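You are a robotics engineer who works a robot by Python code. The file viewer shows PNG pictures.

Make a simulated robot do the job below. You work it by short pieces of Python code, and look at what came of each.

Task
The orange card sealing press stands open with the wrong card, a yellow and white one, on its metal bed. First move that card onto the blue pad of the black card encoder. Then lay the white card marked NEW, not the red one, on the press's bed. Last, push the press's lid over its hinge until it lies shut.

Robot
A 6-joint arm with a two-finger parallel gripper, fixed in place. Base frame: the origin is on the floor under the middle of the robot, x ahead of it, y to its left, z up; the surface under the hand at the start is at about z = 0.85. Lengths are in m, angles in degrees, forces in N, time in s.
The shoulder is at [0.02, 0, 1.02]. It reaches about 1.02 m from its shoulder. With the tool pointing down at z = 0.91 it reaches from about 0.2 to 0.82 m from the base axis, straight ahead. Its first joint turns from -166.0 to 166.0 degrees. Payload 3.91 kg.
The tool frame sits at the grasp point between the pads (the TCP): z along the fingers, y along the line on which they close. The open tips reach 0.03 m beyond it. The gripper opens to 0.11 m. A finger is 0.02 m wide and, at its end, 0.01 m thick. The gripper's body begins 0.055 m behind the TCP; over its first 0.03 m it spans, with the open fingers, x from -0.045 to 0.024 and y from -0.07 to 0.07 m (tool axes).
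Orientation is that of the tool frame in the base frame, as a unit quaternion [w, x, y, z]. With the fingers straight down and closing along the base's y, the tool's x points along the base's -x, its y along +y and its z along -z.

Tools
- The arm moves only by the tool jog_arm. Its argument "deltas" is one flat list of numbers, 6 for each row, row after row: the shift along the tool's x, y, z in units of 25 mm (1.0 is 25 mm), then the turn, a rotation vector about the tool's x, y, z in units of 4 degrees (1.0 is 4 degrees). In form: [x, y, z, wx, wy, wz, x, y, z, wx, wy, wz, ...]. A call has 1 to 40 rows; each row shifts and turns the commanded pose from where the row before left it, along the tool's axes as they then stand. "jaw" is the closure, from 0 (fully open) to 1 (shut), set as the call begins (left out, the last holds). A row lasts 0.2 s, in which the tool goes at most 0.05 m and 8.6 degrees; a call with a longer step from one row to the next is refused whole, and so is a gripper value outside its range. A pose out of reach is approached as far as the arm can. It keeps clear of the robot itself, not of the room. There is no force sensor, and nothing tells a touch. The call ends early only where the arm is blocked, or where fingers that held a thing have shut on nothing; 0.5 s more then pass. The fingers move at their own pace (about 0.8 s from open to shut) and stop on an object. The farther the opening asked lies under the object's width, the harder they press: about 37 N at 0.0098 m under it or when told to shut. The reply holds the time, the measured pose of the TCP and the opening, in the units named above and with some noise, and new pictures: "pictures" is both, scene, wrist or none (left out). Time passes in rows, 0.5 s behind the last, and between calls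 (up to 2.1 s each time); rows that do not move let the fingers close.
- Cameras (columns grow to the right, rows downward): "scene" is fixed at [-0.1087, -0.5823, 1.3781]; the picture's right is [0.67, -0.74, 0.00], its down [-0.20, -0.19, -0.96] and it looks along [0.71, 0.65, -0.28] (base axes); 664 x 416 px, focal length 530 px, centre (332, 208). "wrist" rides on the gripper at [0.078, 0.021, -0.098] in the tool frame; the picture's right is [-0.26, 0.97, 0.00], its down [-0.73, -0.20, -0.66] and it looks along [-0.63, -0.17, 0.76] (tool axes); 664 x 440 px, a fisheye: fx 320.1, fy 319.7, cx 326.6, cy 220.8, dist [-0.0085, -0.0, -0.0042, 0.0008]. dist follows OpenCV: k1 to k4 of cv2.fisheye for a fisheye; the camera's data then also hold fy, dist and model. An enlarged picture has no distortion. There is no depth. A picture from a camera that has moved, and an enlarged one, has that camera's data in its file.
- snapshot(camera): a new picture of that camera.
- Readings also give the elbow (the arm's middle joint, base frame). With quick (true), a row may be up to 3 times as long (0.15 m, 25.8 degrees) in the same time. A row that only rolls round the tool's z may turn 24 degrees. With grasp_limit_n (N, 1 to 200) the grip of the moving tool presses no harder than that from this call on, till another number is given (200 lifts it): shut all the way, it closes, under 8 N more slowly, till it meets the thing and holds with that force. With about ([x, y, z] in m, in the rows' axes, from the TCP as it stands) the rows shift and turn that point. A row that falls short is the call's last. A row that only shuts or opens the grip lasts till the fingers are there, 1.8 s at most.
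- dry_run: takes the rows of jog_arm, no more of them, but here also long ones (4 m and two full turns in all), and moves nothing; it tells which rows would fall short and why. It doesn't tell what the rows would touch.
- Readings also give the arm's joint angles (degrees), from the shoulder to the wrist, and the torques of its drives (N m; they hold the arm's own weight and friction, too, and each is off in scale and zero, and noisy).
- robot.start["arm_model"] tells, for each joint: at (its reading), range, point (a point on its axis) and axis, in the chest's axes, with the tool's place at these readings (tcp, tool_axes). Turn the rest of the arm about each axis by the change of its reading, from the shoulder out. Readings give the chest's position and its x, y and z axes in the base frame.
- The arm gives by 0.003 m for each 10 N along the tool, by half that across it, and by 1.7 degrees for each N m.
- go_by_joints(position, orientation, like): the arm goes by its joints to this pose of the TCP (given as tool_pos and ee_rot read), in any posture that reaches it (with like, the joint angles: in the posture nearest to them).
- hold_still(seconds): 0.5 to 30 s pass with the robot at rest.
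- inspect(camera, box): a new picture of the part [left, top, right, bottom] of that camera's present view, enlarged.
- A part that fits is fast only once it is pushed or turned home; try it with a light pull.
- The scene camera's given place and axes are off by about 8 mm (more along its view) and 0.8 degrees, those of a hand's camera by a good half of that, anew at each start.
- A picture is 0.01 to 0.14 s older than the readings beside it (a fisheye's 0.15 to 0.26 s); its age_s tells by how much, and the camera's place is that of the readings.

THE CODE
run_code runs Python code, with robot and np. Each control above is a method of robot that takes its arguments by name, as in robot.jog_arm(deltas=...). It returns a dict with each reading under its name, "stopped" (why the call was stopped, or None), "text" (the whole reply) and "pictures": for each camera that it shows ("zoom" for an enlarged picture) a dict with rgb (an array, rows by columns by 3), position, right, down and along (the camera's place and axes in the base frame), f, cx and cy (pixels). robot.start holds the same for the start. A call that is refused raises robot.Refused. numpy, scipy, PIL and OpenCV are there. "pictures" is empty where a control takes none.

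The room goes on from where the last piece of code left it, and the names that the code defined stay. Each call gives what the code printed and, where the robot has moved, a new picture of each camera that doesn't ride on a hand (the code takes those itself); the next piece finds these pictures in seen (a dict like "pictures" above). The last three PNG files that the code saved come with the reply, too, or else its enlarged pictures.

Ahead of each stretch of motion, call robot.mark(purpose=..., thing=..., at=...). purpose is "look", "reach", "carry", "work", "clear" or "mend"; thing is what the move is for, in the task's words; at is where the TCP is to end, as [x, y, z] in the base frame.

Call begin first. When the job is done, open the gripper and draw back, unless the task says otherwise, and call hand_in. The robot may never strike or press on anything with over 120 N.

Request:
begin()

```text
The code runs in /workdir/runs/start0.
time: 0.0
tool_pos: [0.3687, 0.0182, 1.2625]
ee_rot: [0.001, 0.0, 1.0, 0.0]
width: 0.1102
joint angles: [-2.9, -3.0, 0.0, 84.5, 0.0, 98.4, 2.9]
joint torques: [-0.51, -6.3, -0.57, -7.61, -0.01, 0.0, 0.05]
elbow: [-0.0331, -0.0015, 1.4359]
chest position: [-0.0002, 0.0003, 1.0193]
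chest axes: [[1.0, 0.0004, 0.0], [-0.0004, 1.0, 0.0], [0.0, 0.0, 1.0]]
at 0 s; pictures: scene
```

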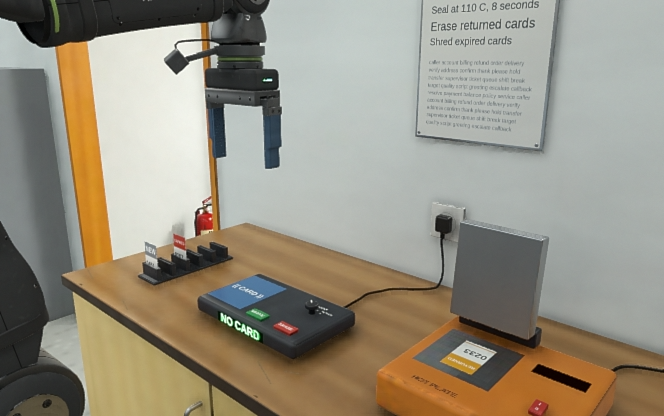

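```python
from PIL import Image
print(robot.start.keys())
print(robot.start['text'])
print(robot.start['arm_model'])
for k,v in robot.start['pictures'].items():
    print(k,{a:b for a,b in v.items() if a!='rgb'})
w=robot.snapshot(camera='wrist')
p=w['pictures']['wrist']
print({a:b for a,b in p.items() if a!='rgb'})
Image.fromarray(p['rgb']).resize((1328,880)).save('w0.png')
z1=robot.inspect(camera='scene',box=[370,200,664,416])
Image.fromarray(z1['pictures']['zoom']['rgb']).save('z1.png')
z2=robot.inspect(camera='scene',box=[125,220,245,300])
Image.fromarray(z2['pictures']['zoom']['rgb']).save('z2.png')
print({a:b for a,b in z2['pictures']['zoom'].items() if a!='rgb'}, z2['pictures']['zoom']['rgb'].shape)
```

```text
dict_keys(['stopped', 'text', 'time', 'tool_pos', 'ee_rot', 'width', 'joint angles', 'joint torques', 'elbow', 'chest position', 'chest axes', 'pictures', 'arm_model'])
time: 0.0
tool_pos: [0.3687, 0.0182, 1.2625]
ee_rot: [0.001, 0.0, 1.0, 0.0]
width: 0.1102
joint angles: [-2.9, -3.0, 0.0, 84.5, 0.0, 98.4, 2.9]
joint torques: [-0.51, -6.3, -0.57, -7.61, -0.01, 0.0, 0.05]
elbow: [-0.0331, -0.0015, 1.4359]
chest position: [-0.0002, 0.0003, 1.0193]
chest axes: [[1.0, 0.0004, 0.0], [-0.0004, 1.0, 0.0], [0.0, 0.0, 1.0]]
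{'at': [-2.86, -2.99, 0.0, 84.5, 0.03, 98.41, 2.92], 'range': [[-164.0, 164.0], [-84.0, 118.0], [0.0, 0.0], [2.0, 152.0], [-164.0, 164.0], [-115.0, 115.0], [-172.0, 172.0]], 'point': [[0.02, 0.0, -0.17], [0.02, 0.0, 0.0], [0.0134, -0.0003, 0.1258], [-0.0318, -0.0026, 0.4179], [0.099, 0.0039, 0.4071], [0.3677, 0.0173, 0.4472], [0.3678, 0.0174, 0.3772]], 'axis': [[0.0, 0.0, -1.0], [-0.0498, 0.9988, 0.0], [0.0, 0.0, 0.0], [-0.0498, 0.9988, 0.0], [0.9878, 0.0493, 0.1476], [-0.0499, 0.9988, 0.0005], [0.0013, 0.0005, -1.0]], 'slides': [False, False, False, False, False, False, False], 'tcp': [0.368, 0.0175, 0.2422], 'tool_axes': [[-1.0, 0.001, -0.0013], [0.001, 1.0, 0.0005], [0.0013, 0.0005, -1.0]]}
scene {'position': array([-0.1087, -0.5823,  1.3781]), 'right': array([ 0.6735, -0.7392,  0.    ]), 'down': array([-0.2038, -0.1857, -0.9612]), 'along': array([ 0.7105,  0.6474, -0.2757]), 'f': 529.5, 'cx': 332.0, 'cy': 208.0, 'age_s': 0.098}
wrist {'position': array([0.2898, 0.0394, 1.359 ]), 'right': array([ 2.580e-01,  9.661e-01, -1.000e-04]), 'down': array([ 0.7293, -0.1947,  0.656 ]), 'along': array([ 0.6338, -0.1693, -0.7548]), 'f': 320.1, 'cx': 326.6, 'cy': 220.8, 'fy': 319.7, 'dist': array([-0.0085, -0.    , -0.0042,  0.0008]), 'model': 'fisheye', 'age_s': 0.207}
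{'position': array([0.2898, 0.0394, 1.359 ]), 'right': array([ 2.580e-01,  9.661e-01, -1.000e-04]), 'down': array([ 0.7293, -0.1947,  0.656 ]), 'along': array([ 0.6338, -0.1693, -0.7548]), 'f': 320.1, 'cx': 326.6, 'cy': 220.8, 'fy': 319.7, 'dist': array([-0.0085, -0.    , -0.0042,  0.0008]), 'model': 'fisheye', 'age_s': 0.207}
{'position': array([-0.1087, -0.5823,  1.3781]), 'right': array([ 0.6735, -0.7392,  0.    ]), 'down': array([-0.2038, -0.1857, -0.9612]), 'along': array([ 0.7105,  0.6474, -0.2757]), 'f': 2753.3, 'cx': 1096.4, 'cy': -62.4, 'age_s': 0.098} (416, 664, 3)
at 0 s; pictures: w0.png, z1.png, z2.png
```

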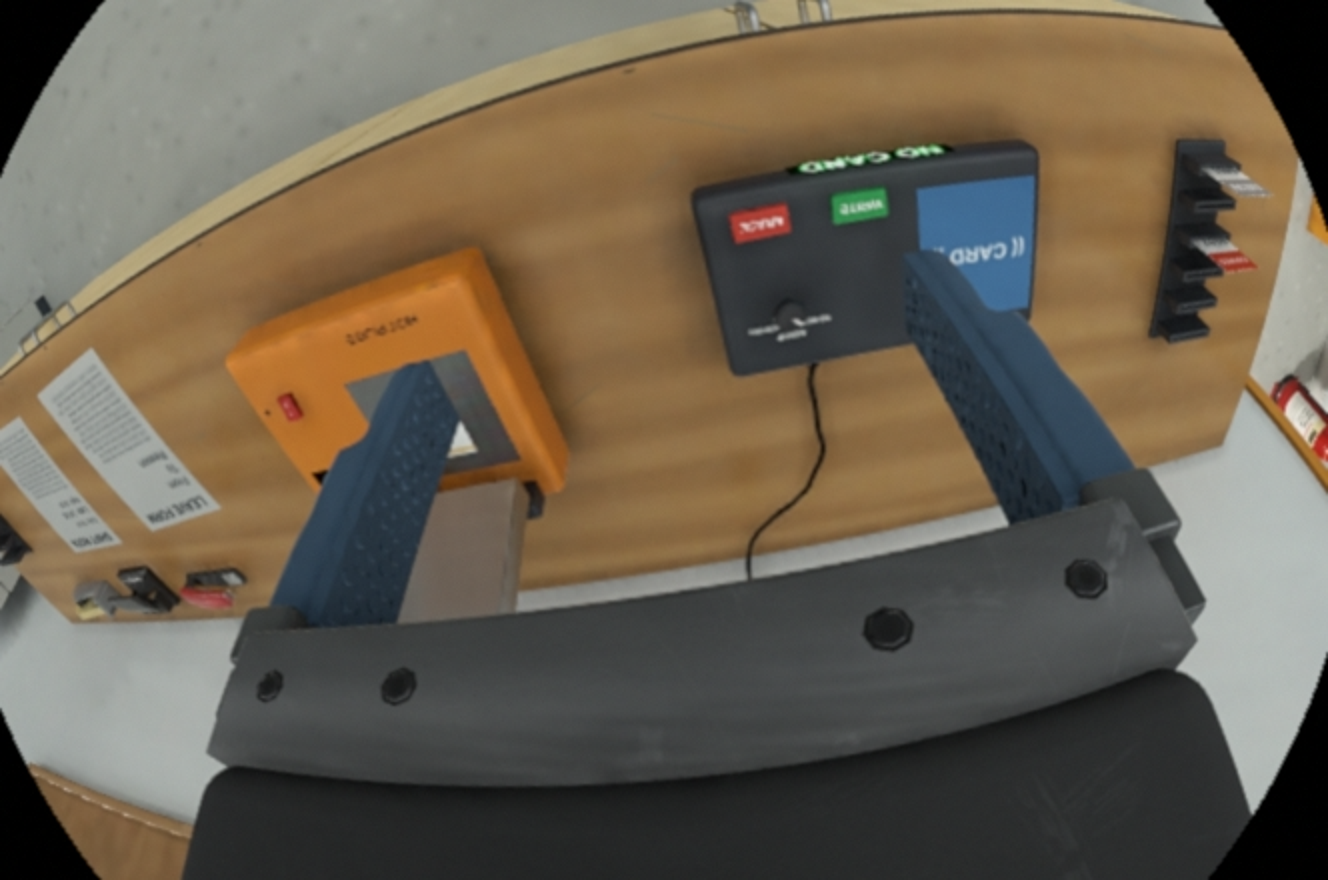

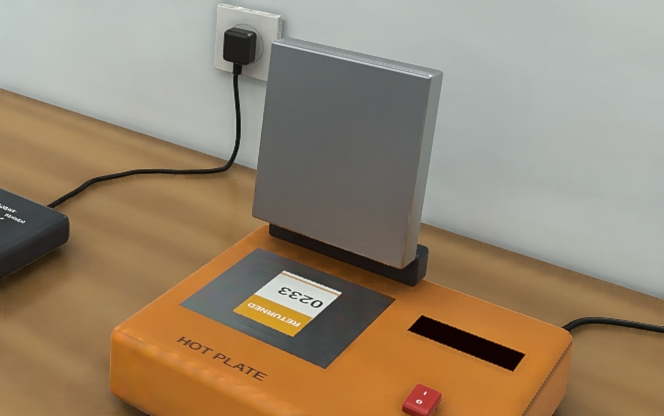

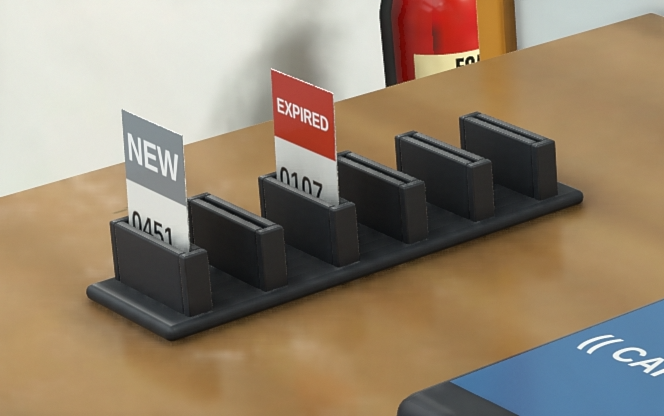

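```python
def zoom(cam,box,name=None,scale=2):
    z=robot.inspect(camera=cam,box=box)['pictures']['zoom']
    if name:
        im=Image.fromarray(z['rgb']); im=im.resize((im.width*scale,im.height*scale),Image.BICUBIC); im.save(name)
    return z
W0=p
S0=robot.start['pictures']['scene']
zc=zoom('scene',[410,325,522,395],'a.png')
ze=zoom('scene',[190,262,366,372],'b.png')
zl=zoom('scene',[420,210,620,360],'c.png')
for z in (zc,ze,zl): print(z['f'],z['cx'],z['cy'],z['rgb'].shape)
```

```text
3139.1 -462.4 -693.1 (416, 664, 3)
1997.6 535.7 -203.2 (416, 664, 3)
1468.5 -189.4 -5.5 (416, 664, 3)
at 0 s; pictures: a.png, b.png, c.png
```

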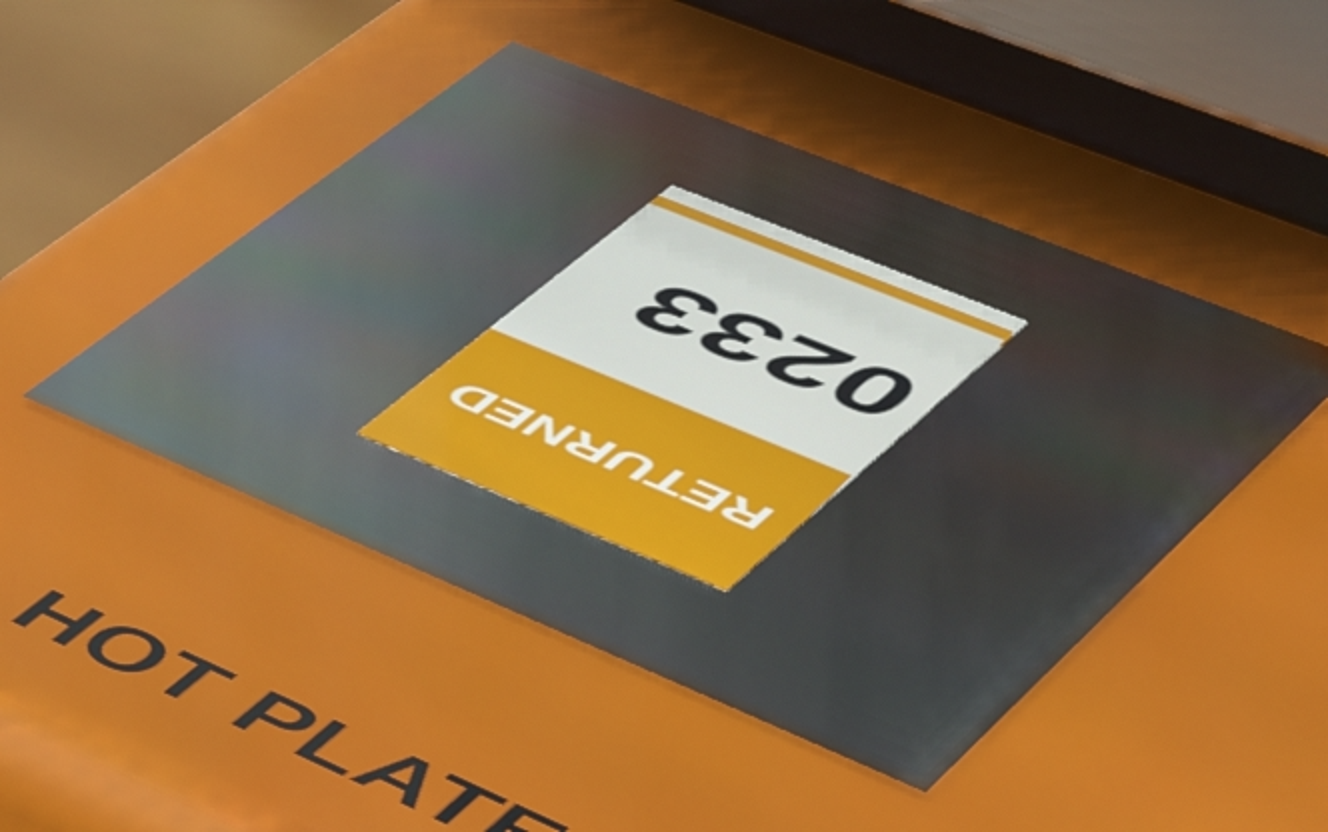

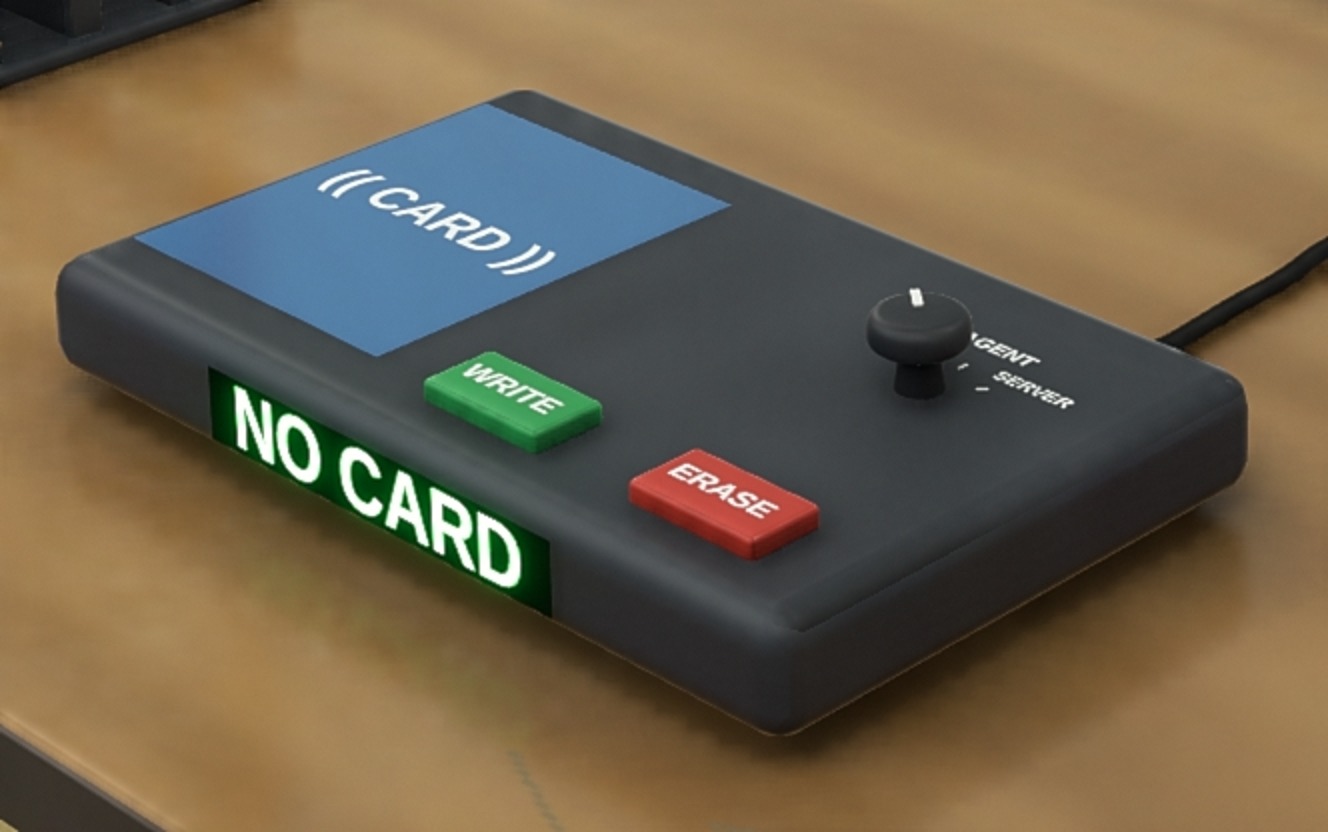

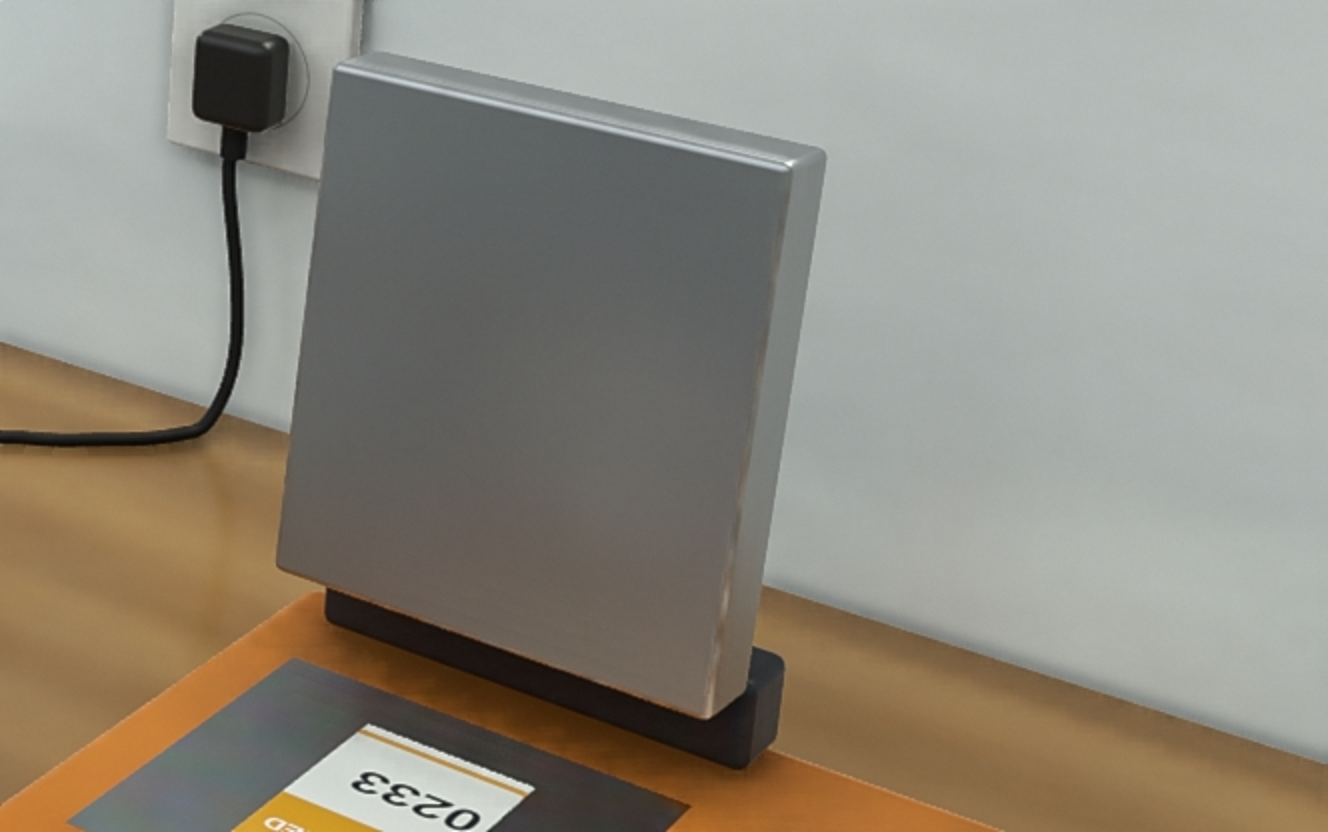

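```python
wp=zoom('wrist',[105,110,305,270],'a.png')
we=zoom('wrist',[335,55,535,195],'b.png')
wr=zoom('wrist',[550,60,660,180],'c.png')
for z in (wp,we,wr): print({a:b for a,b in z.items() if a!='rgb'},z['rgb'].shape)
```

```text
{'position': array([0.2898, 0.0394, 1.359 ]), 'right': array([ 2.580e-01,  9.661e-01, -1.000e-04]), 'down': array([ 0.7293, -0.1947,  0.656 ]), 'along': array([ 0.6338, -0.1693, -0.7548]), 'f': 815.3, 'cx': 719.2, 'cy': 435.5, 'age_s': 0.207} (664, 664, 3)
{'position': array([0.2898, 0.0394, 1.359 ]), 'right': array([ 2.580e-01,  9.661e-01, -1.000e-04]), 'down': array([ 0.7293, -0.1947,  0.656 ]), 'along': array([ 0.6338, -0.1693, -0.7548]), 'f': 787.2, 'cx': -20.9, 'cy': 636.4, 'age_s': 0.207} (664, 664, 3)
{'position': array([0.2898, 0.0394, 1.359 ]), 'right': array([ 2.580e-01,  9.661e-01, -1.000e-04]), 'down': array([ 0.7293, -0.1947,  0.656 ]), 'along': array([ 0.6338, -0.1693, -0.7548]), 'f': 333.8, 'cx': -52.0, 'cy': 715.7, 'age_s': 0.207} (664, 664, 3)
at 0 s; pictures: a.png, b.png, c.png
```

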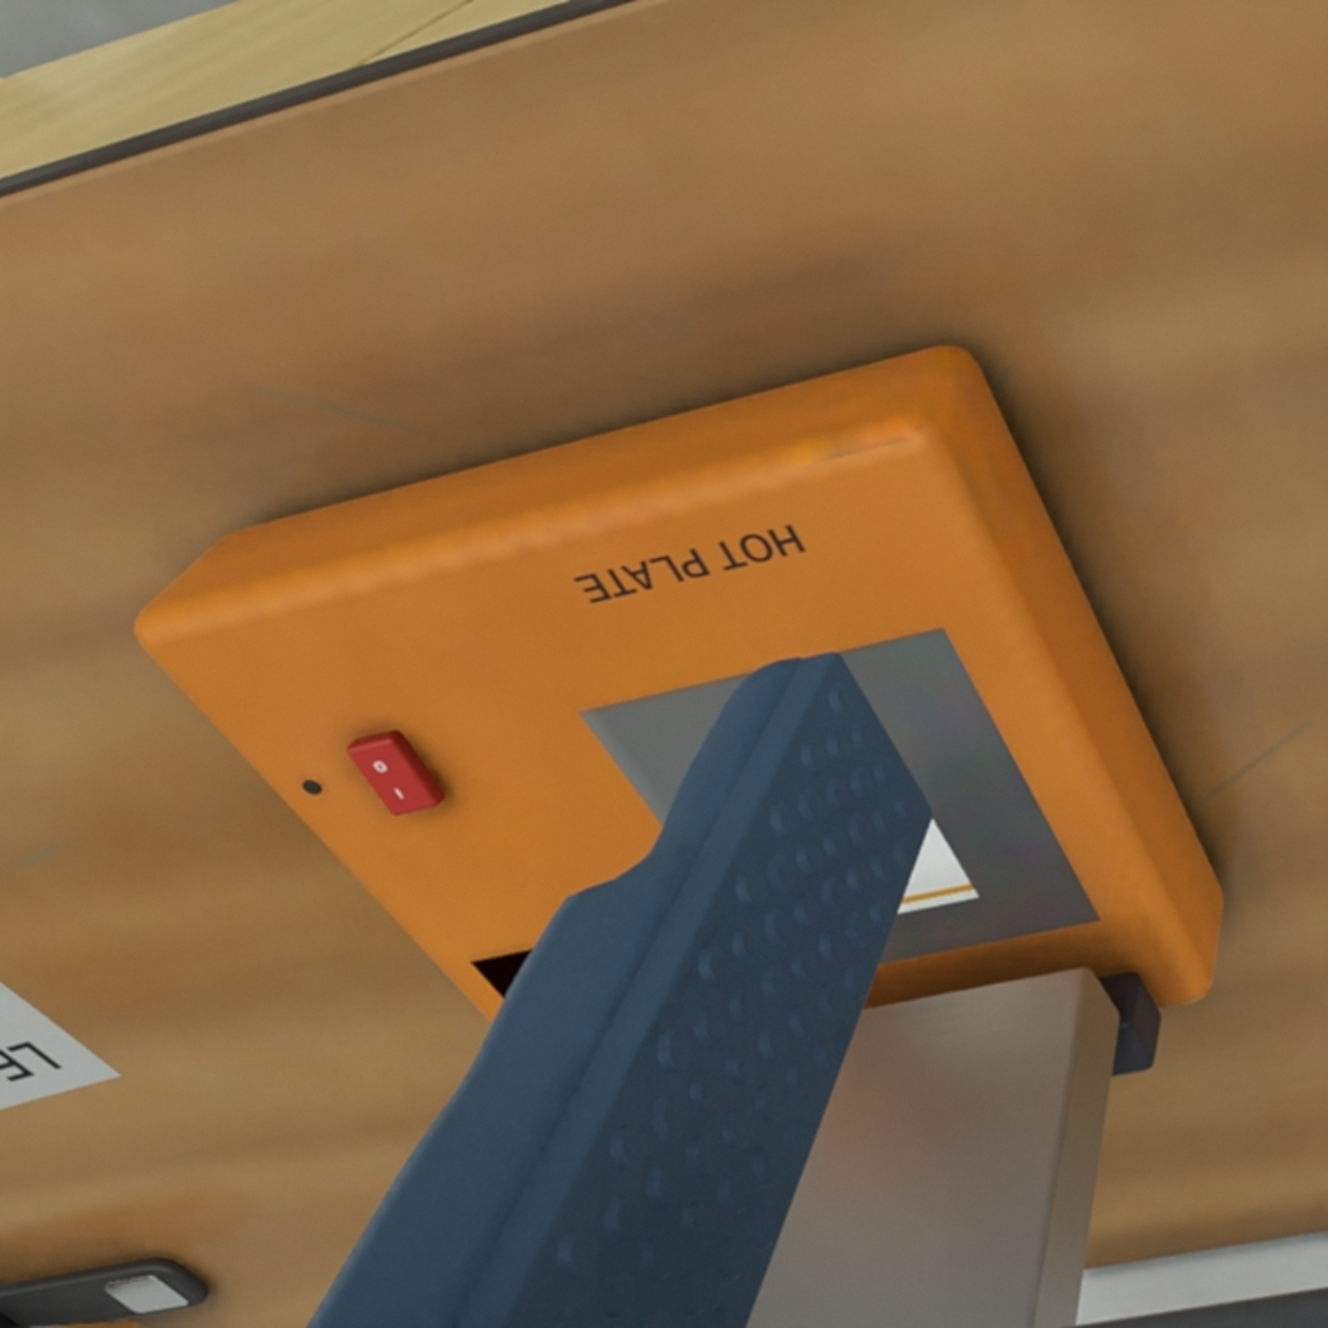

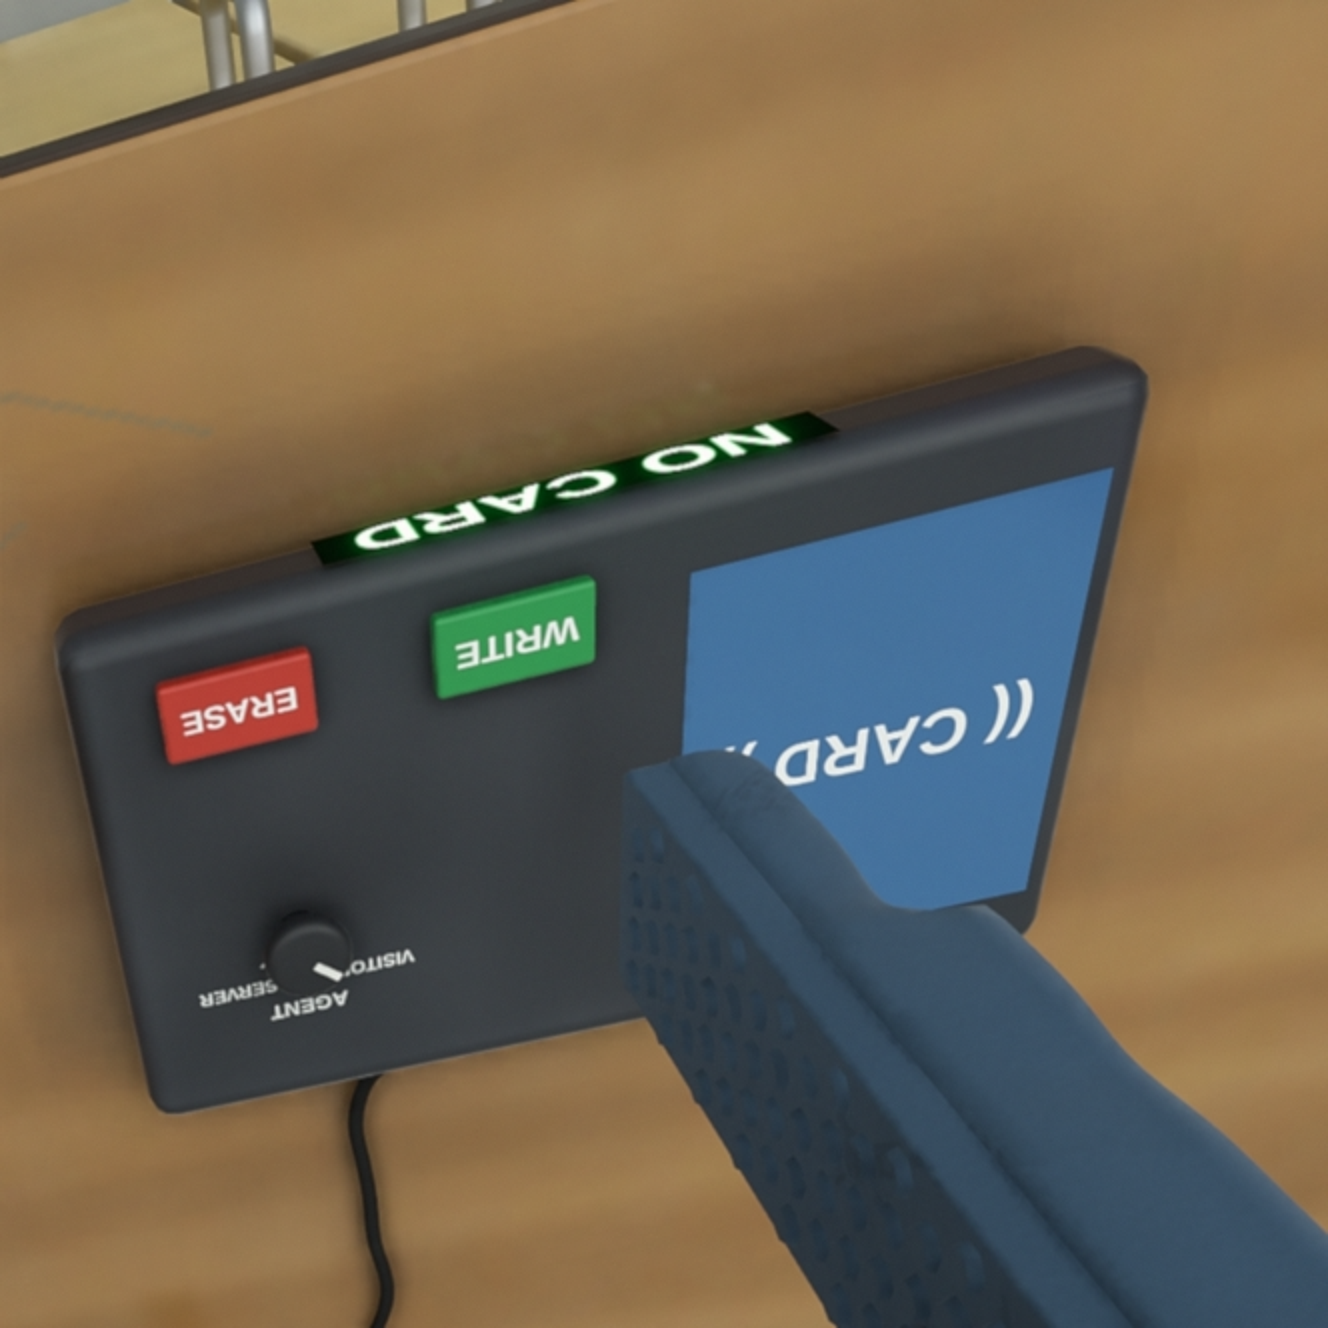

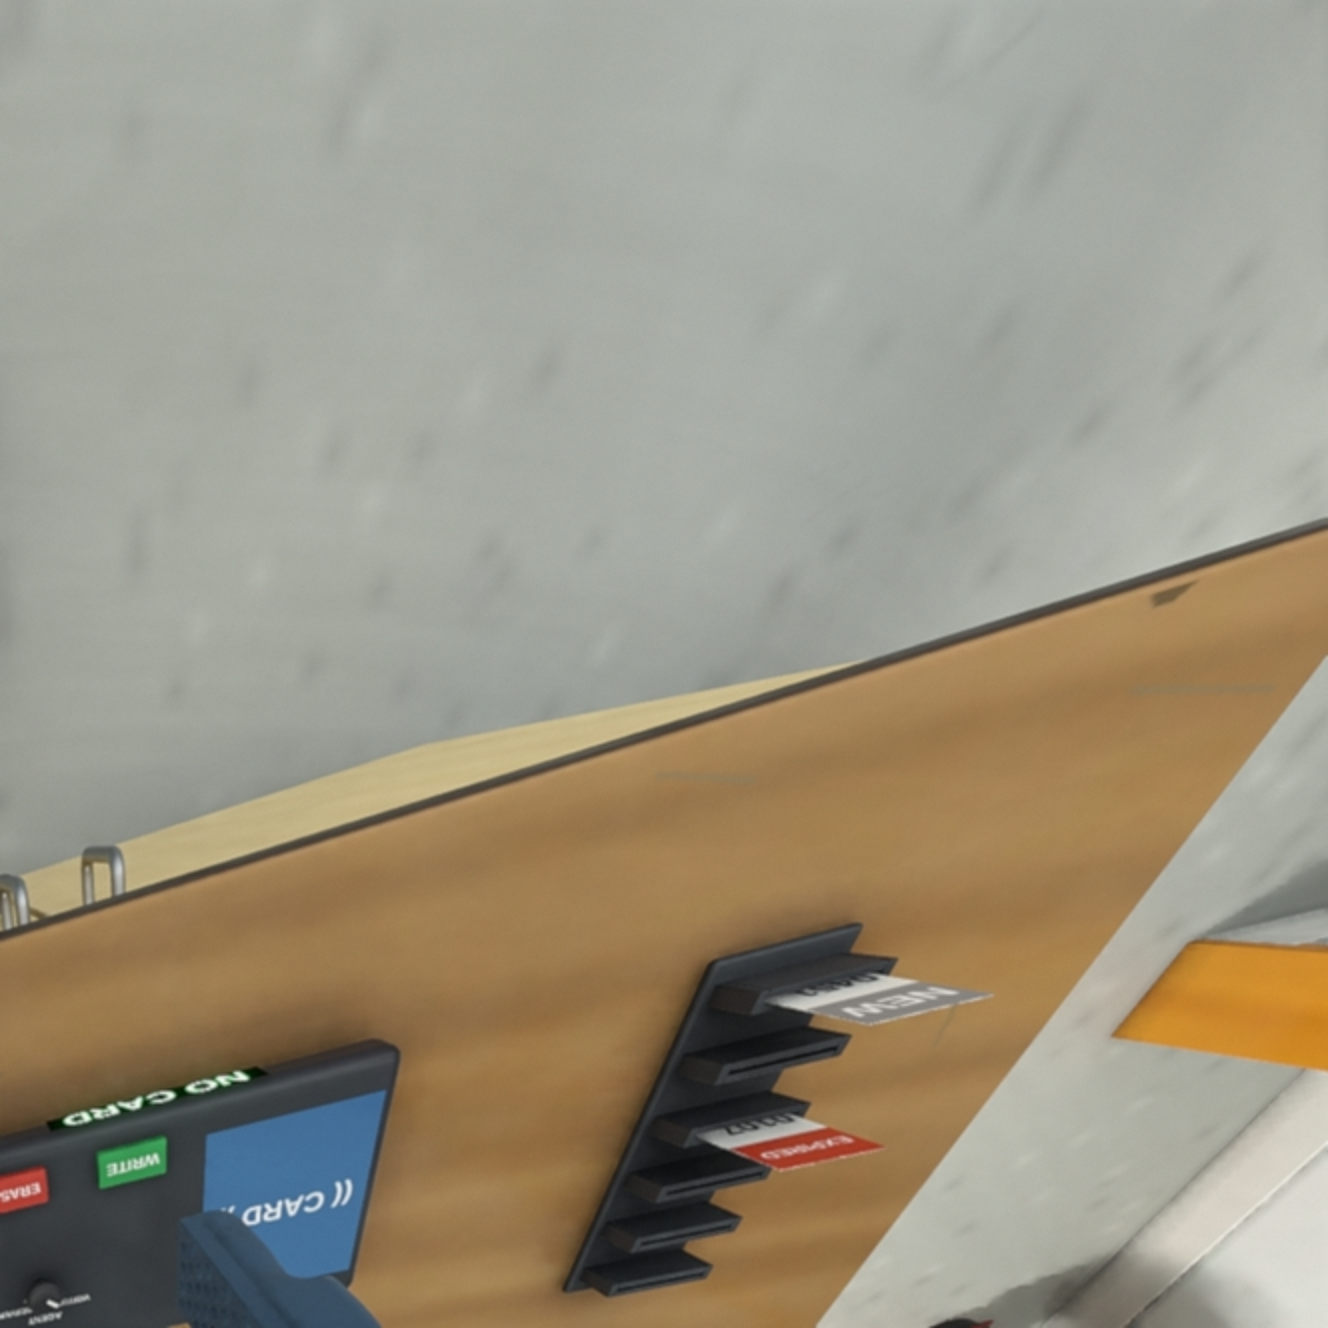

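```python
zr=zoom('scene',[125,220,237,290],'a.png')
def ray(c,u,v,s=2):
    u/=s;v/=s
    d=c['along']+c['right']*(u-c['cx'])/c['f']+c['down']*(v-c['cy'])/c.get('fy',c['f'])
    return np.array(c['position']),d/np.linalg.norm(d)
def tri(*rs):
    A=np.zeros((3,3));b=np.zeros(3)
    for o,d in rs:
        M=np.eye(3)-np.outer(d,d);A+=M;b+=M@o
    x=np.linalg.solve(A,b)
    return x,[round(float(np.linalg.norm(np.cross(x-o,d))),4) for o,d in rs]
def onz(r,z):
    o,d=r;return o+d*(z-o[2])/d[2]
np.set_printoptions(precision=4,suppress=True)
pairs={
'bedFL':((zc,24,396),(wp,943,628)),
'bedFR':((zc,927,791),(wp,581,713)),
'bedBL':((zc,514,41),(wp,1100,920)),
'cardBL':((zc,672,185),(wp,980,897)),
'padFL':((ze,134,238),(we,1113,467)),
'padFR':((ze,377,357),(we,692,573)),
'padBL':((ze,487,102),(we,1026,889)),
'dispTL':((ze,209,366),(we,838,429)),
'dispTR':((ze,551,541),(we,324,566)),
'dispBR':((ze,552,618),(we,310,542)),
'dispBL':((ze,212,437),(we,809,411)),
}
for k,(a,b) in pairs.items(): print(k,*tri(ray(*a),ray(*b)))
```

```text
bedFL [ 0.5175 -0.1819  0.9234] [0.0006, 0.0006]
bedFR [ 0.5167 -0.3103  0.9241] [0.0003, 0.0003]
bedBL [ 0.6446 -0.182   0.9244] [0.001, 0.001]
cardBL [ 0.6233 -0.2192  0.9243] [0.001, 0.001]
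padFL [0.4826 0.3155 0.8888] [0.0012, 0.0012]
padFR [0.4818 0.2047 0.8897] [0.0009, 0.0009]
padBL [0.6104 0.3128 0.8913] [0.002, 0.002]
dispTL [0.4556 0.244  0.8833] [0.0008, 0.0008]
dispTR [0.4553 0.1041 0.8839] [0.0004, 0.0004]
dispBR [0.4545 0.1037 0.8632] [0.0005, 0.0005]
dispBL [0.4559 0.2449 0.8618] [0.0009, 0.0009]
at 0 s; pictures: a.png
```

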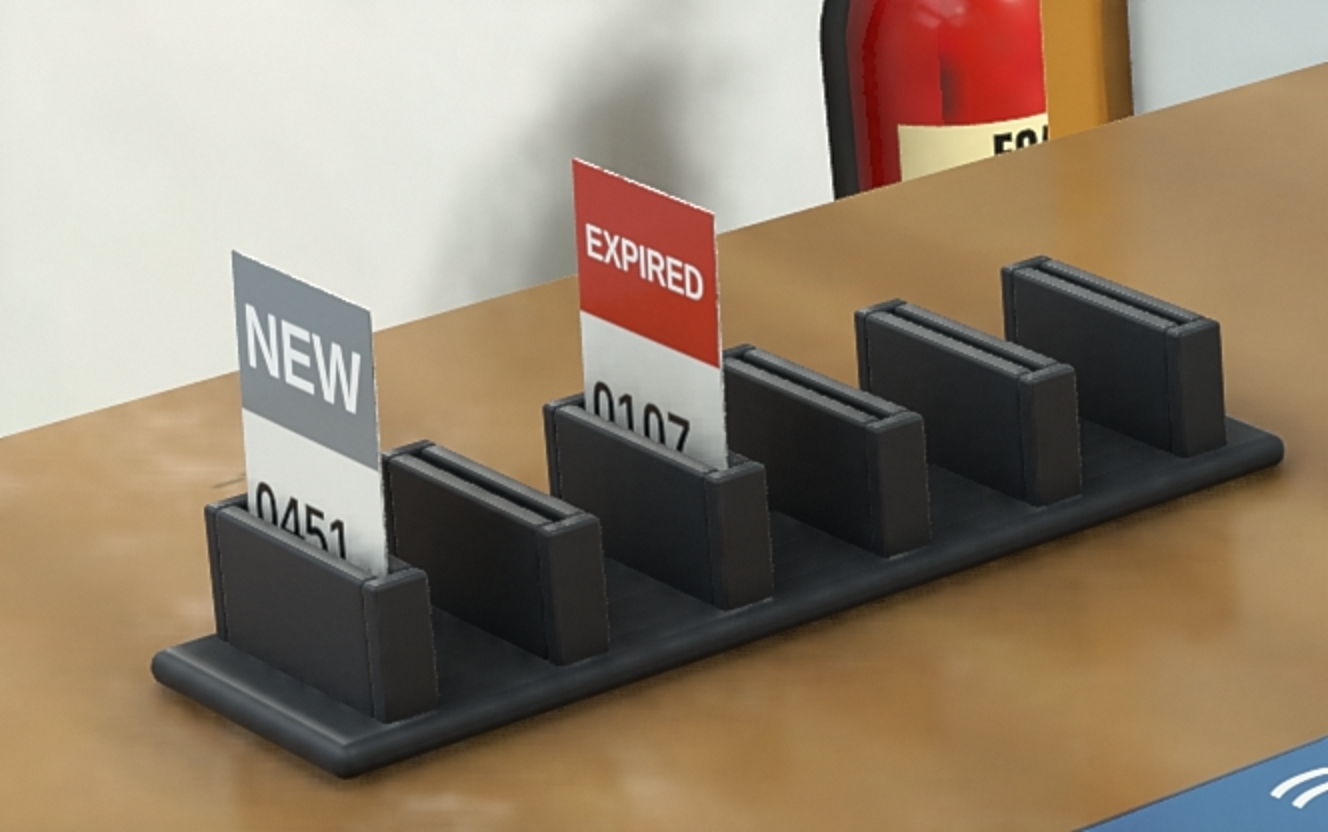

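```python
pairs2={
'newTL':((zr,232,250),(wr,994,994)),
'newTR':((zr,370,310),(wr,868,1025)),
'redTL':((zr,573,158),(wr,885,1148)),
'redTR':((zr,714,213),(wr,779,1172)),
'lidBL':((zl,277,568),(wp,1087,968)),
}
for k,(a,b) in pairs2.items(): print(k,*tri(ray(*a),ray(*b)))
C=[onz(ray(zc,*q),0.9245) for q in [(672,185),(1028,321),(727,591),(358,432)]]
for c in C: print(c)
print([np.linalg.norm(C[i]-C[(i+1)%4]) for i in range(4)], np.mean(C,0))
print('padBR',onz(ray(ze,731,204),0.89))
def ony(r,y):
    o,d=r;return o+d*(y-o[1])/d[1]
def onx(r,x):
    o,d=r;return o+d*(x-o[0])/d[0]
print('bedBR',onz(ray(zl,691,805),0.924))
print('hingeblock',onz(ray(zl,326,620),0.923),onz(ray(zl,742,768),0.923),onz(ray(zl,776,742),0.923))
for q in [(277,568),(335,66),(375,52)]: print('L',ony(ray(zl,*q),-0.171))
for q in [(707,718),(747,692),(790,166),(827,151),(785,660),(752,690)]: print('R',ony(ray(zl,*q),-0.321))
```

```text
newTL [0.4943 0.5908 0.9383] [0.0023, 0.0023]
newTR [0.4936 0.5343 0.9393] [0.0025, 0.0025]
redTL [0.5737 0.5871 0.9399] [0.0035, 0.0035]
redTR [0.5737 0.5323 0.9404] [0.0035, 0.0035]
lidBL [ 0.6373 -0.1781  0.9568] [0.0015, 0.0015]
[ 0.6213 -0.2195  0.9245]
[ 0.6215 -0.2724  0.9245]
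[ 0.5371 -0.273   0.9245]
[ 0.5373 -0.22    0.9245]
[np.float64(0.05286450587993647), np.float64(0.08438286012093517), np.float64(0.05300887996532079), np.float64(0.08396357965990824)] [ 0.5793 -0.2462  0.9245]
padBR [0.6098 0.2055 0.89  ]
bedBR [ 0.6436 -0.3091  0.924 ]
hingeblock [ 0.6731 -0.1764  0.923 ] [ 0.6747 -0.3112  0.923 ] [ 0.6959 -0.3128  0.923 ]
L [ 0.6486 -0.171   0.9488]
L [ 0.6633 -0.171   1.1107]
L [ 0.6881 -0.171   1.1095]
R [ 0.6153 -0.321   0.9684]
R [ 0.6434 -0.321   0.9646]
R [ 0.6295 -0.321   1.1232]
R [ 0.6554 -0.321   1.1207]
R [ 0.6707 -0.321   0.9634]
R [ 0.6471 -0.321   0.9637]
at 0 s; pictures: none, as the robot has not moved
```

```python
zg=zoom('scene',[100,0,388,180],'a.png')
zf=zoom('scene',[190,105,302,175],'b.png')
wf=zoom('wrist',[150,90,520,300],'c.png')
def proj(c,P,s=2):
    d=np.array(P)-c['position']
    return np.array([c['cx']+c['f']*(d@c['right'])/(d@c['along']), c['cy']+c['f']*(d@c['down'])/(d@c['along'])])*s
T0=np.array(robot.start['tool_pos'])
for sx in(-1,1):
    for y in(-.065,-.055,.055,.065):
        P=T0+[sx*.01,y,-.03]
        print(sx,y,proj(zf,P),proj(wf,P))
```

```text
-1 -0.065 [976.0173 744.0926] [222.6056 666.5779]
-1 -0.055 [918.3567 732.2873] [278.0374 653.4163]
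-1 0.055 [345.9458 615.0941] [980.6278 486.5946]
-1 0.065 [298.9424 605.4708] [1054.3498  469.0902]
1 -0.065 [1105.0885  718.4542] [282.4267 756.6609]
1 -0.055 [1047.4059  707.1002] [334.2077 745.4379]
1 0.055 [473.6924 594.1731] [983.0012 604.819 ]
1 0.065 [426.4943 584.8829] [1050.28    590.2371]
at 0 s; pictures: a.png, b.png, c.png
```

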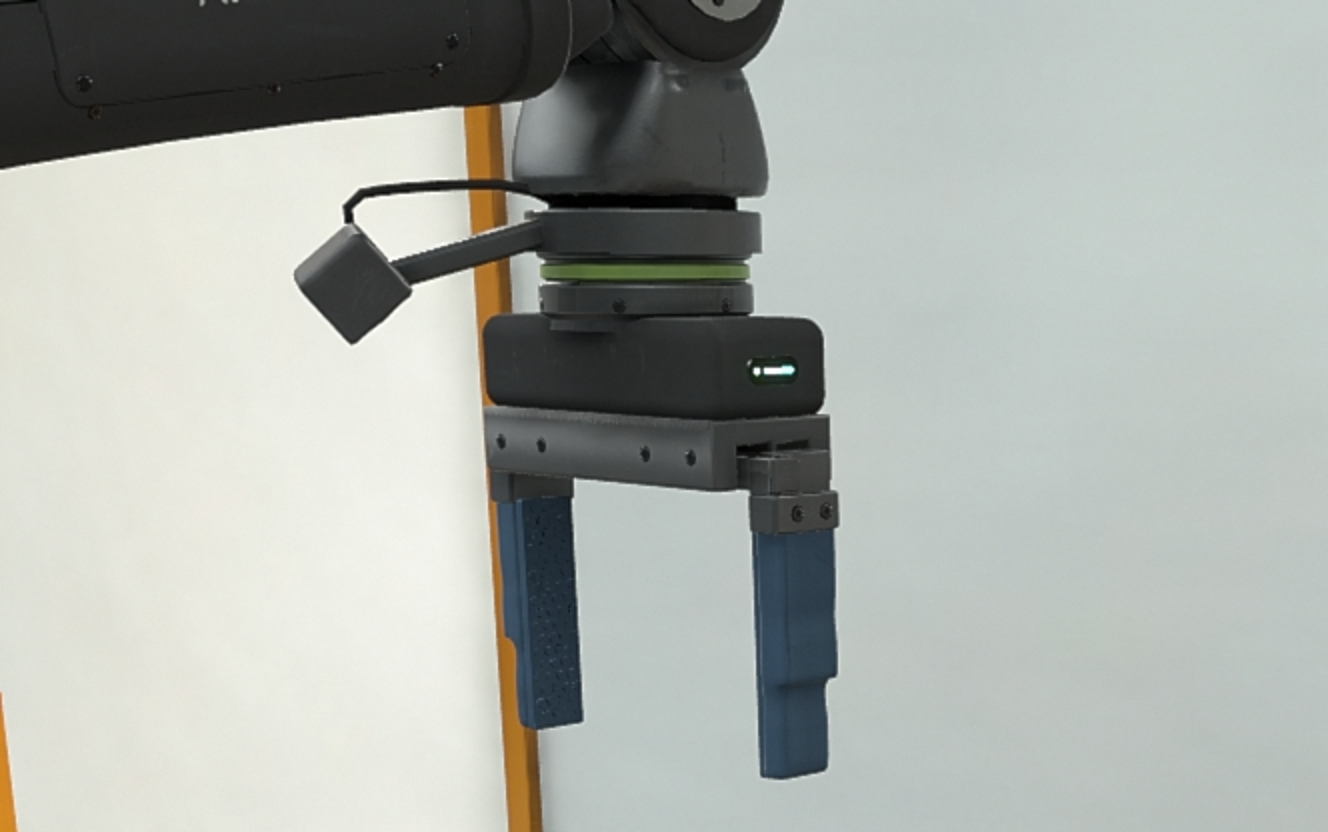

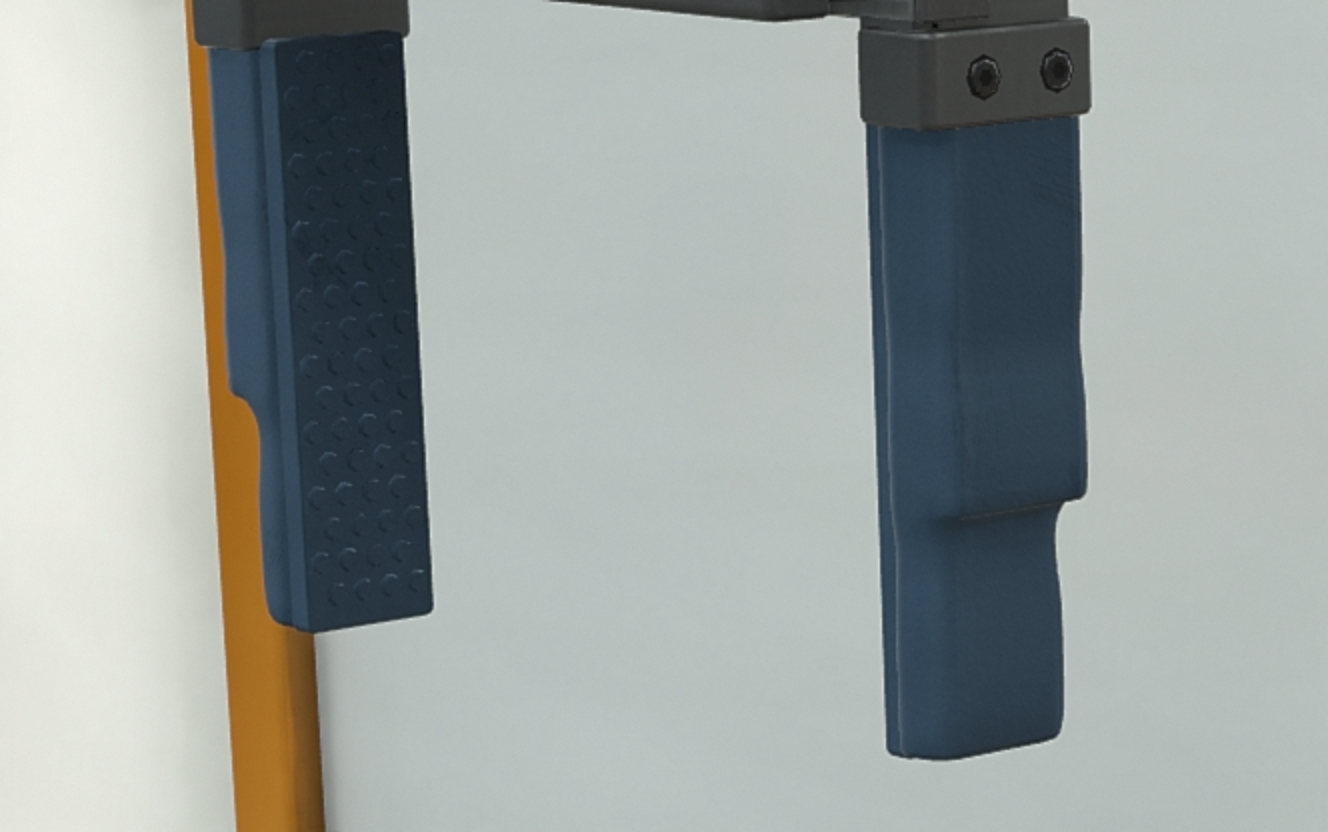

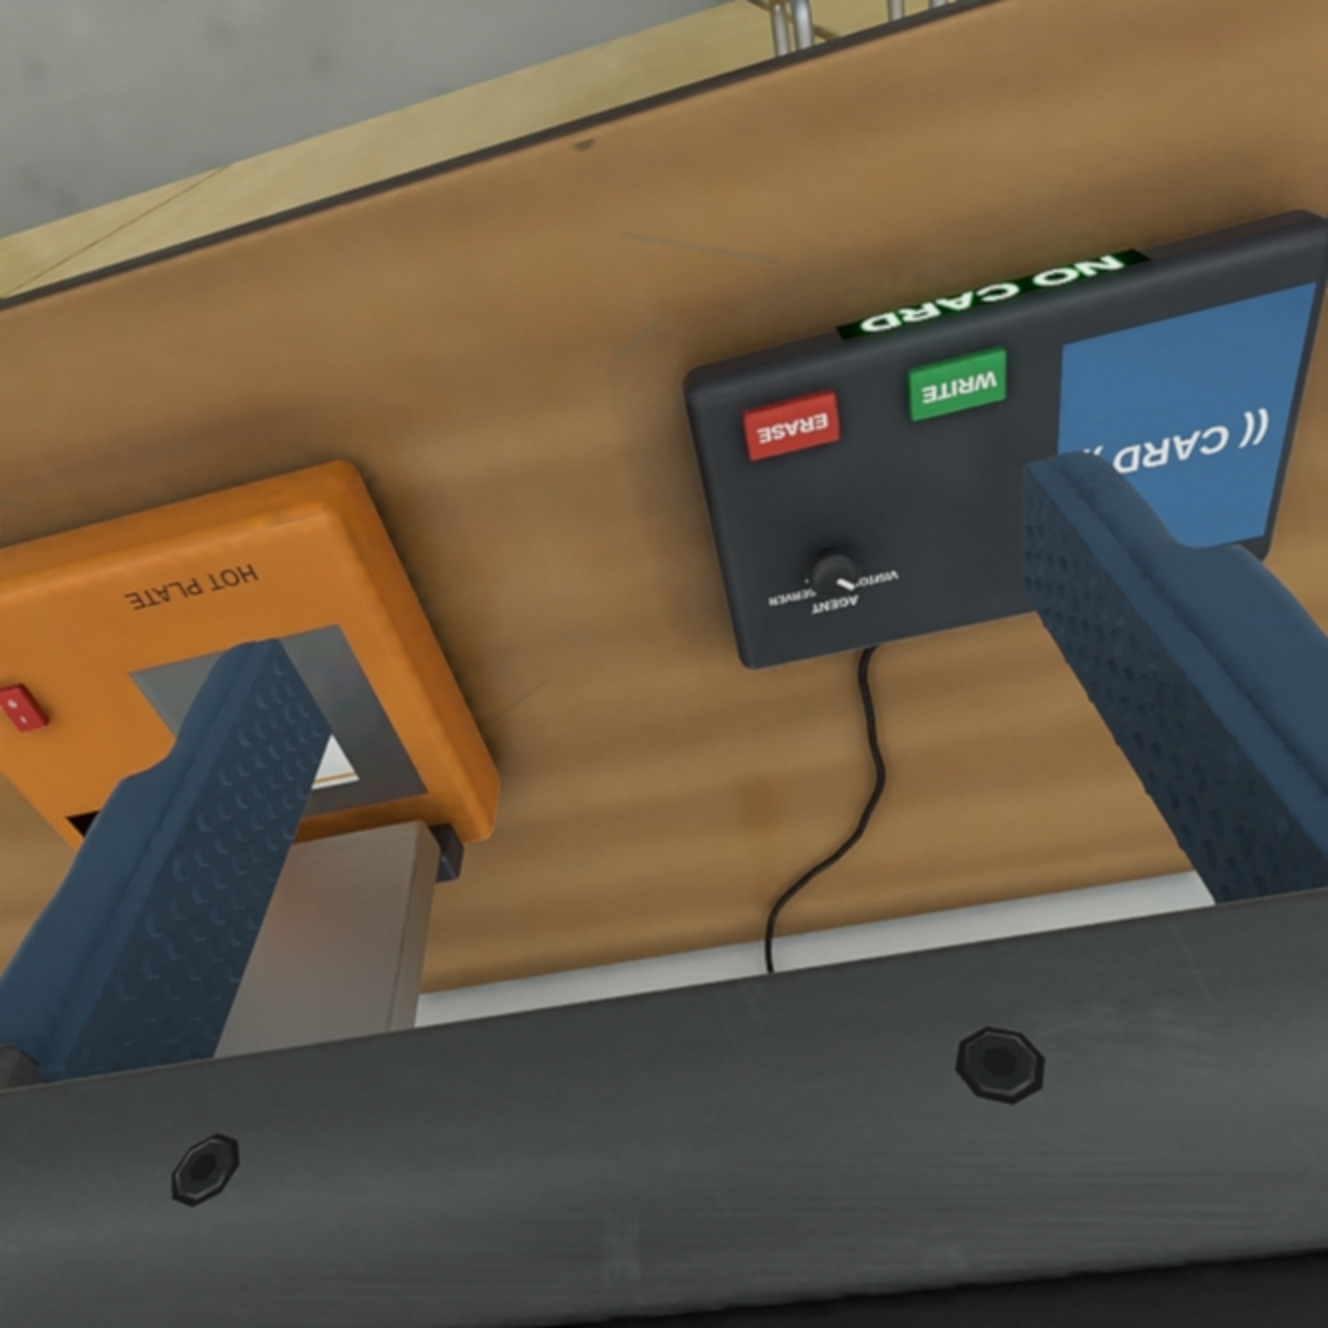

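```python
from scipy.spatial.transform import Rotation as Rot, Slerp
from scipy.optimize import least_squares
def q2R(q): return Rot.from_quat([q[1],q[2],q[3],q[0]]).as_matrix()
def R2q(R):
    q=Rot.from_matrix(R).as_quat(); return [q[3],q[0],q[1],q[2]]
print(w.keys(), w['text'])
R0=q2R(robot.start['ee_rot'])
OBS=[]  # (name, cam, u, v)
for k,(a,b) in {**pairs,**pairs2}.items():
    if k=='lidBL': continue
    OBS.append((k,)+a);OBS.append((k,)+b)
FOBS=[] # (toolpos,R,width,sx(tool),sy,cam,u,v)
for c,sx,sy,u,v in [(zf,1,1,311,632),(zf,-1,1,434,612),(zf,1,-1,887,750),(wp,1,-1,838,652),(wp,-1,-1,933,815),(we,1,1,624,772),(we,-1,1,625,983)]:
    FOBS.append((T0,R0,0.11,sx,sy,c,u,v))
def isscene(c): return np.linalg.norm(c['position']-S0['position'])<1e-3
def camfix(c,x):
    e=x[:6] if isscene(c) else x[6:12]
    M=np.stack([c['right'],c['down'],c['along']],1)
    U,_,Vt=np.linalg.svd(M);M=U@Vt
    M2=M@Rot.from_rotvec(e[3:]).as_matrix()
    d={k:v for k,v in c.items()}
    d.update(position=c['position']+M@e[:3],right=M2[:,0],down=M2[:,1],along=M2[:,2]);return d
EXTRA=lambda P:[]
def BA(verbose=True):
    global X,PTS
    names=sorted(set(o[0] for o in OBS))
    names=[n for n in names if sum(o[0]==n for o in OBS)>1]
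    p0=[tri(*[ray(*o[1:]) for o in OBS if o[0]==n])[0] for n in names]
    def res(x,rep=False):
        P=dict(zip(names,x[15:].reshape(-1,3)));r=[]
        r+=list(x[:3]/[.005,.005,.009])+list(x[3:6]/np.radians(.5))+list(x[6:9]/[.003,.003,.005])+list(x[9:12]/np.radians(.3))
        r+=list(x[12:15]/[.0005,.0005,.001])
        for n,c,u,v in OBS:
            if n not in P: continue
            cc=camfix(c,x);dist=np.linalg.norm(P[n]-cc['position'])
            s=np.hypot(1.5,(0 if isscene(c) else 2*c['f']*np.hypot(.0003/dist,.0007)))
            e=proj(cc,P[n])-[u,v]; r+=list(e/s)
            if rep and np.abs(e/s).max()>2: print('big',n,isscene(c),e)
        for T,R,wd,sx,sy,c,u,v in FOBS:
            Q=T+R@np.array([sx*(.01+x[12]),sy*(wd/2+x[13]),.03+x[14]])
            e=proj(camfix(c,x),Q)-[u,v]; r+=list(e/3.5)
            if rep and np.abs(e).max()>5: print('finger',isscene(c),e)
        r+=list(EXTRA(P))
        return np.array(r)
    s=least_squares(res,np.r_[np.zeros(15),np.ravel(p0)],x_scale=1e-3)
    X=s.x;PTS=dict(zip(names,X[15:].reshape(-1,3)))
    sd=np.sqrt(np.diag(np.linalg.inv(s.jac.T@s.jac)))
    if verbose:
        res(X,True);print('cost',s.cost,len(s.fun));print(X[:3],np.degrees(X[3:6]),X[6:9],np.degrees(X[9:12]),X[12:15])
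        for i,n in enumerate(names): print(n,PTS[n],sd[15+3*i:18+3*i])
def EXTRA(P):
    r=[]
    for g in ('bed','pad','card'):
        zs=[P[n][2] for n in P if n.startswith(g)]
        r+=[(z-np.mean(zs))/.0002 for z in zs]
    return r
BA()
def rayf(c,u,v,s=2): return ray(camfix(c,X),u,v,s)
C=[onz(rayf(zc,*q),PTS['cardBL'][2]) for q in [(672,185),(1028,321),(727,591),(358,432)]]
print([np.linalg.norm(C[i]-C[(i+1)%4]) for i in range(4)], np.mean(C,0))
```

```text
dict_keys(['stopped', 'text', 'taken', 'pictures']) taken
cost 9.43590178887078 96
[-0.0014 -0.0048 -0.0009] [-0.1994  0.4246  0.0314] [-0.0035  0.001   0.0073] [-0.1331  0.3764 -0.3541] [-0.0002  0.0003  0.    ]
bedBL [ 0.6526 -0.1837  0.9216] [0.0029 0.0022 0.0031]
bedFL [ 0.524  -0.1832  0.9217] [0.0018 0.002  0.003 ]
bedFR [ 0.5245 -0.3119  0.9216] [0.0019 0.0029 0.0031]
cardBL [ 0.6312 -0.2209  0.9215] [0.0027 0.0025 0.0031]
dispBL [0.4582 0.2385 0.8642] [0.0018 0.0022 0.0035]
dispBR [0.458  0.0996 0.8645] [0.0017 0.0014 0.0034]
dispTL [0.4577 0.2374 0.8859] [0.0017 0.0021 0.0033]
dispTR [0.4587 0.0999 0.8853] [0.0016 0.0013 0.0032]
newTL [0.4917 0.5723 0.9446] [0.0028 0.0058 0.0035]
newTR [0.4914 0.5179 0.945 ] [0.0026 0.0051 0.0033]
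padBL [0.6133 0.3077 0.8916] [0.0028 0.0027 0.0033]
padFL [0.4841 0.3077 0.8916] [0.0019 0.0026 0.0032]
padFR [0.4843 0.199  0.8916] [0.0018 0.0019 0.0032]
redTL [0.5705 0.5709 0.9448] [0.0035 0.0061 0.0036]
redTR [0.5712 0.5185 0.9446] [0.0033 0.0053 0.0034]
[np.float64(0.05336398536429511), np.float64(0.08522512260733486), np.float64(0.05352248679226796), np.float64(0.08476837093752192)] [ 0.5888 -0.2475  0.9215]
at 0 s; pictures: none, as the robot has not moved
```

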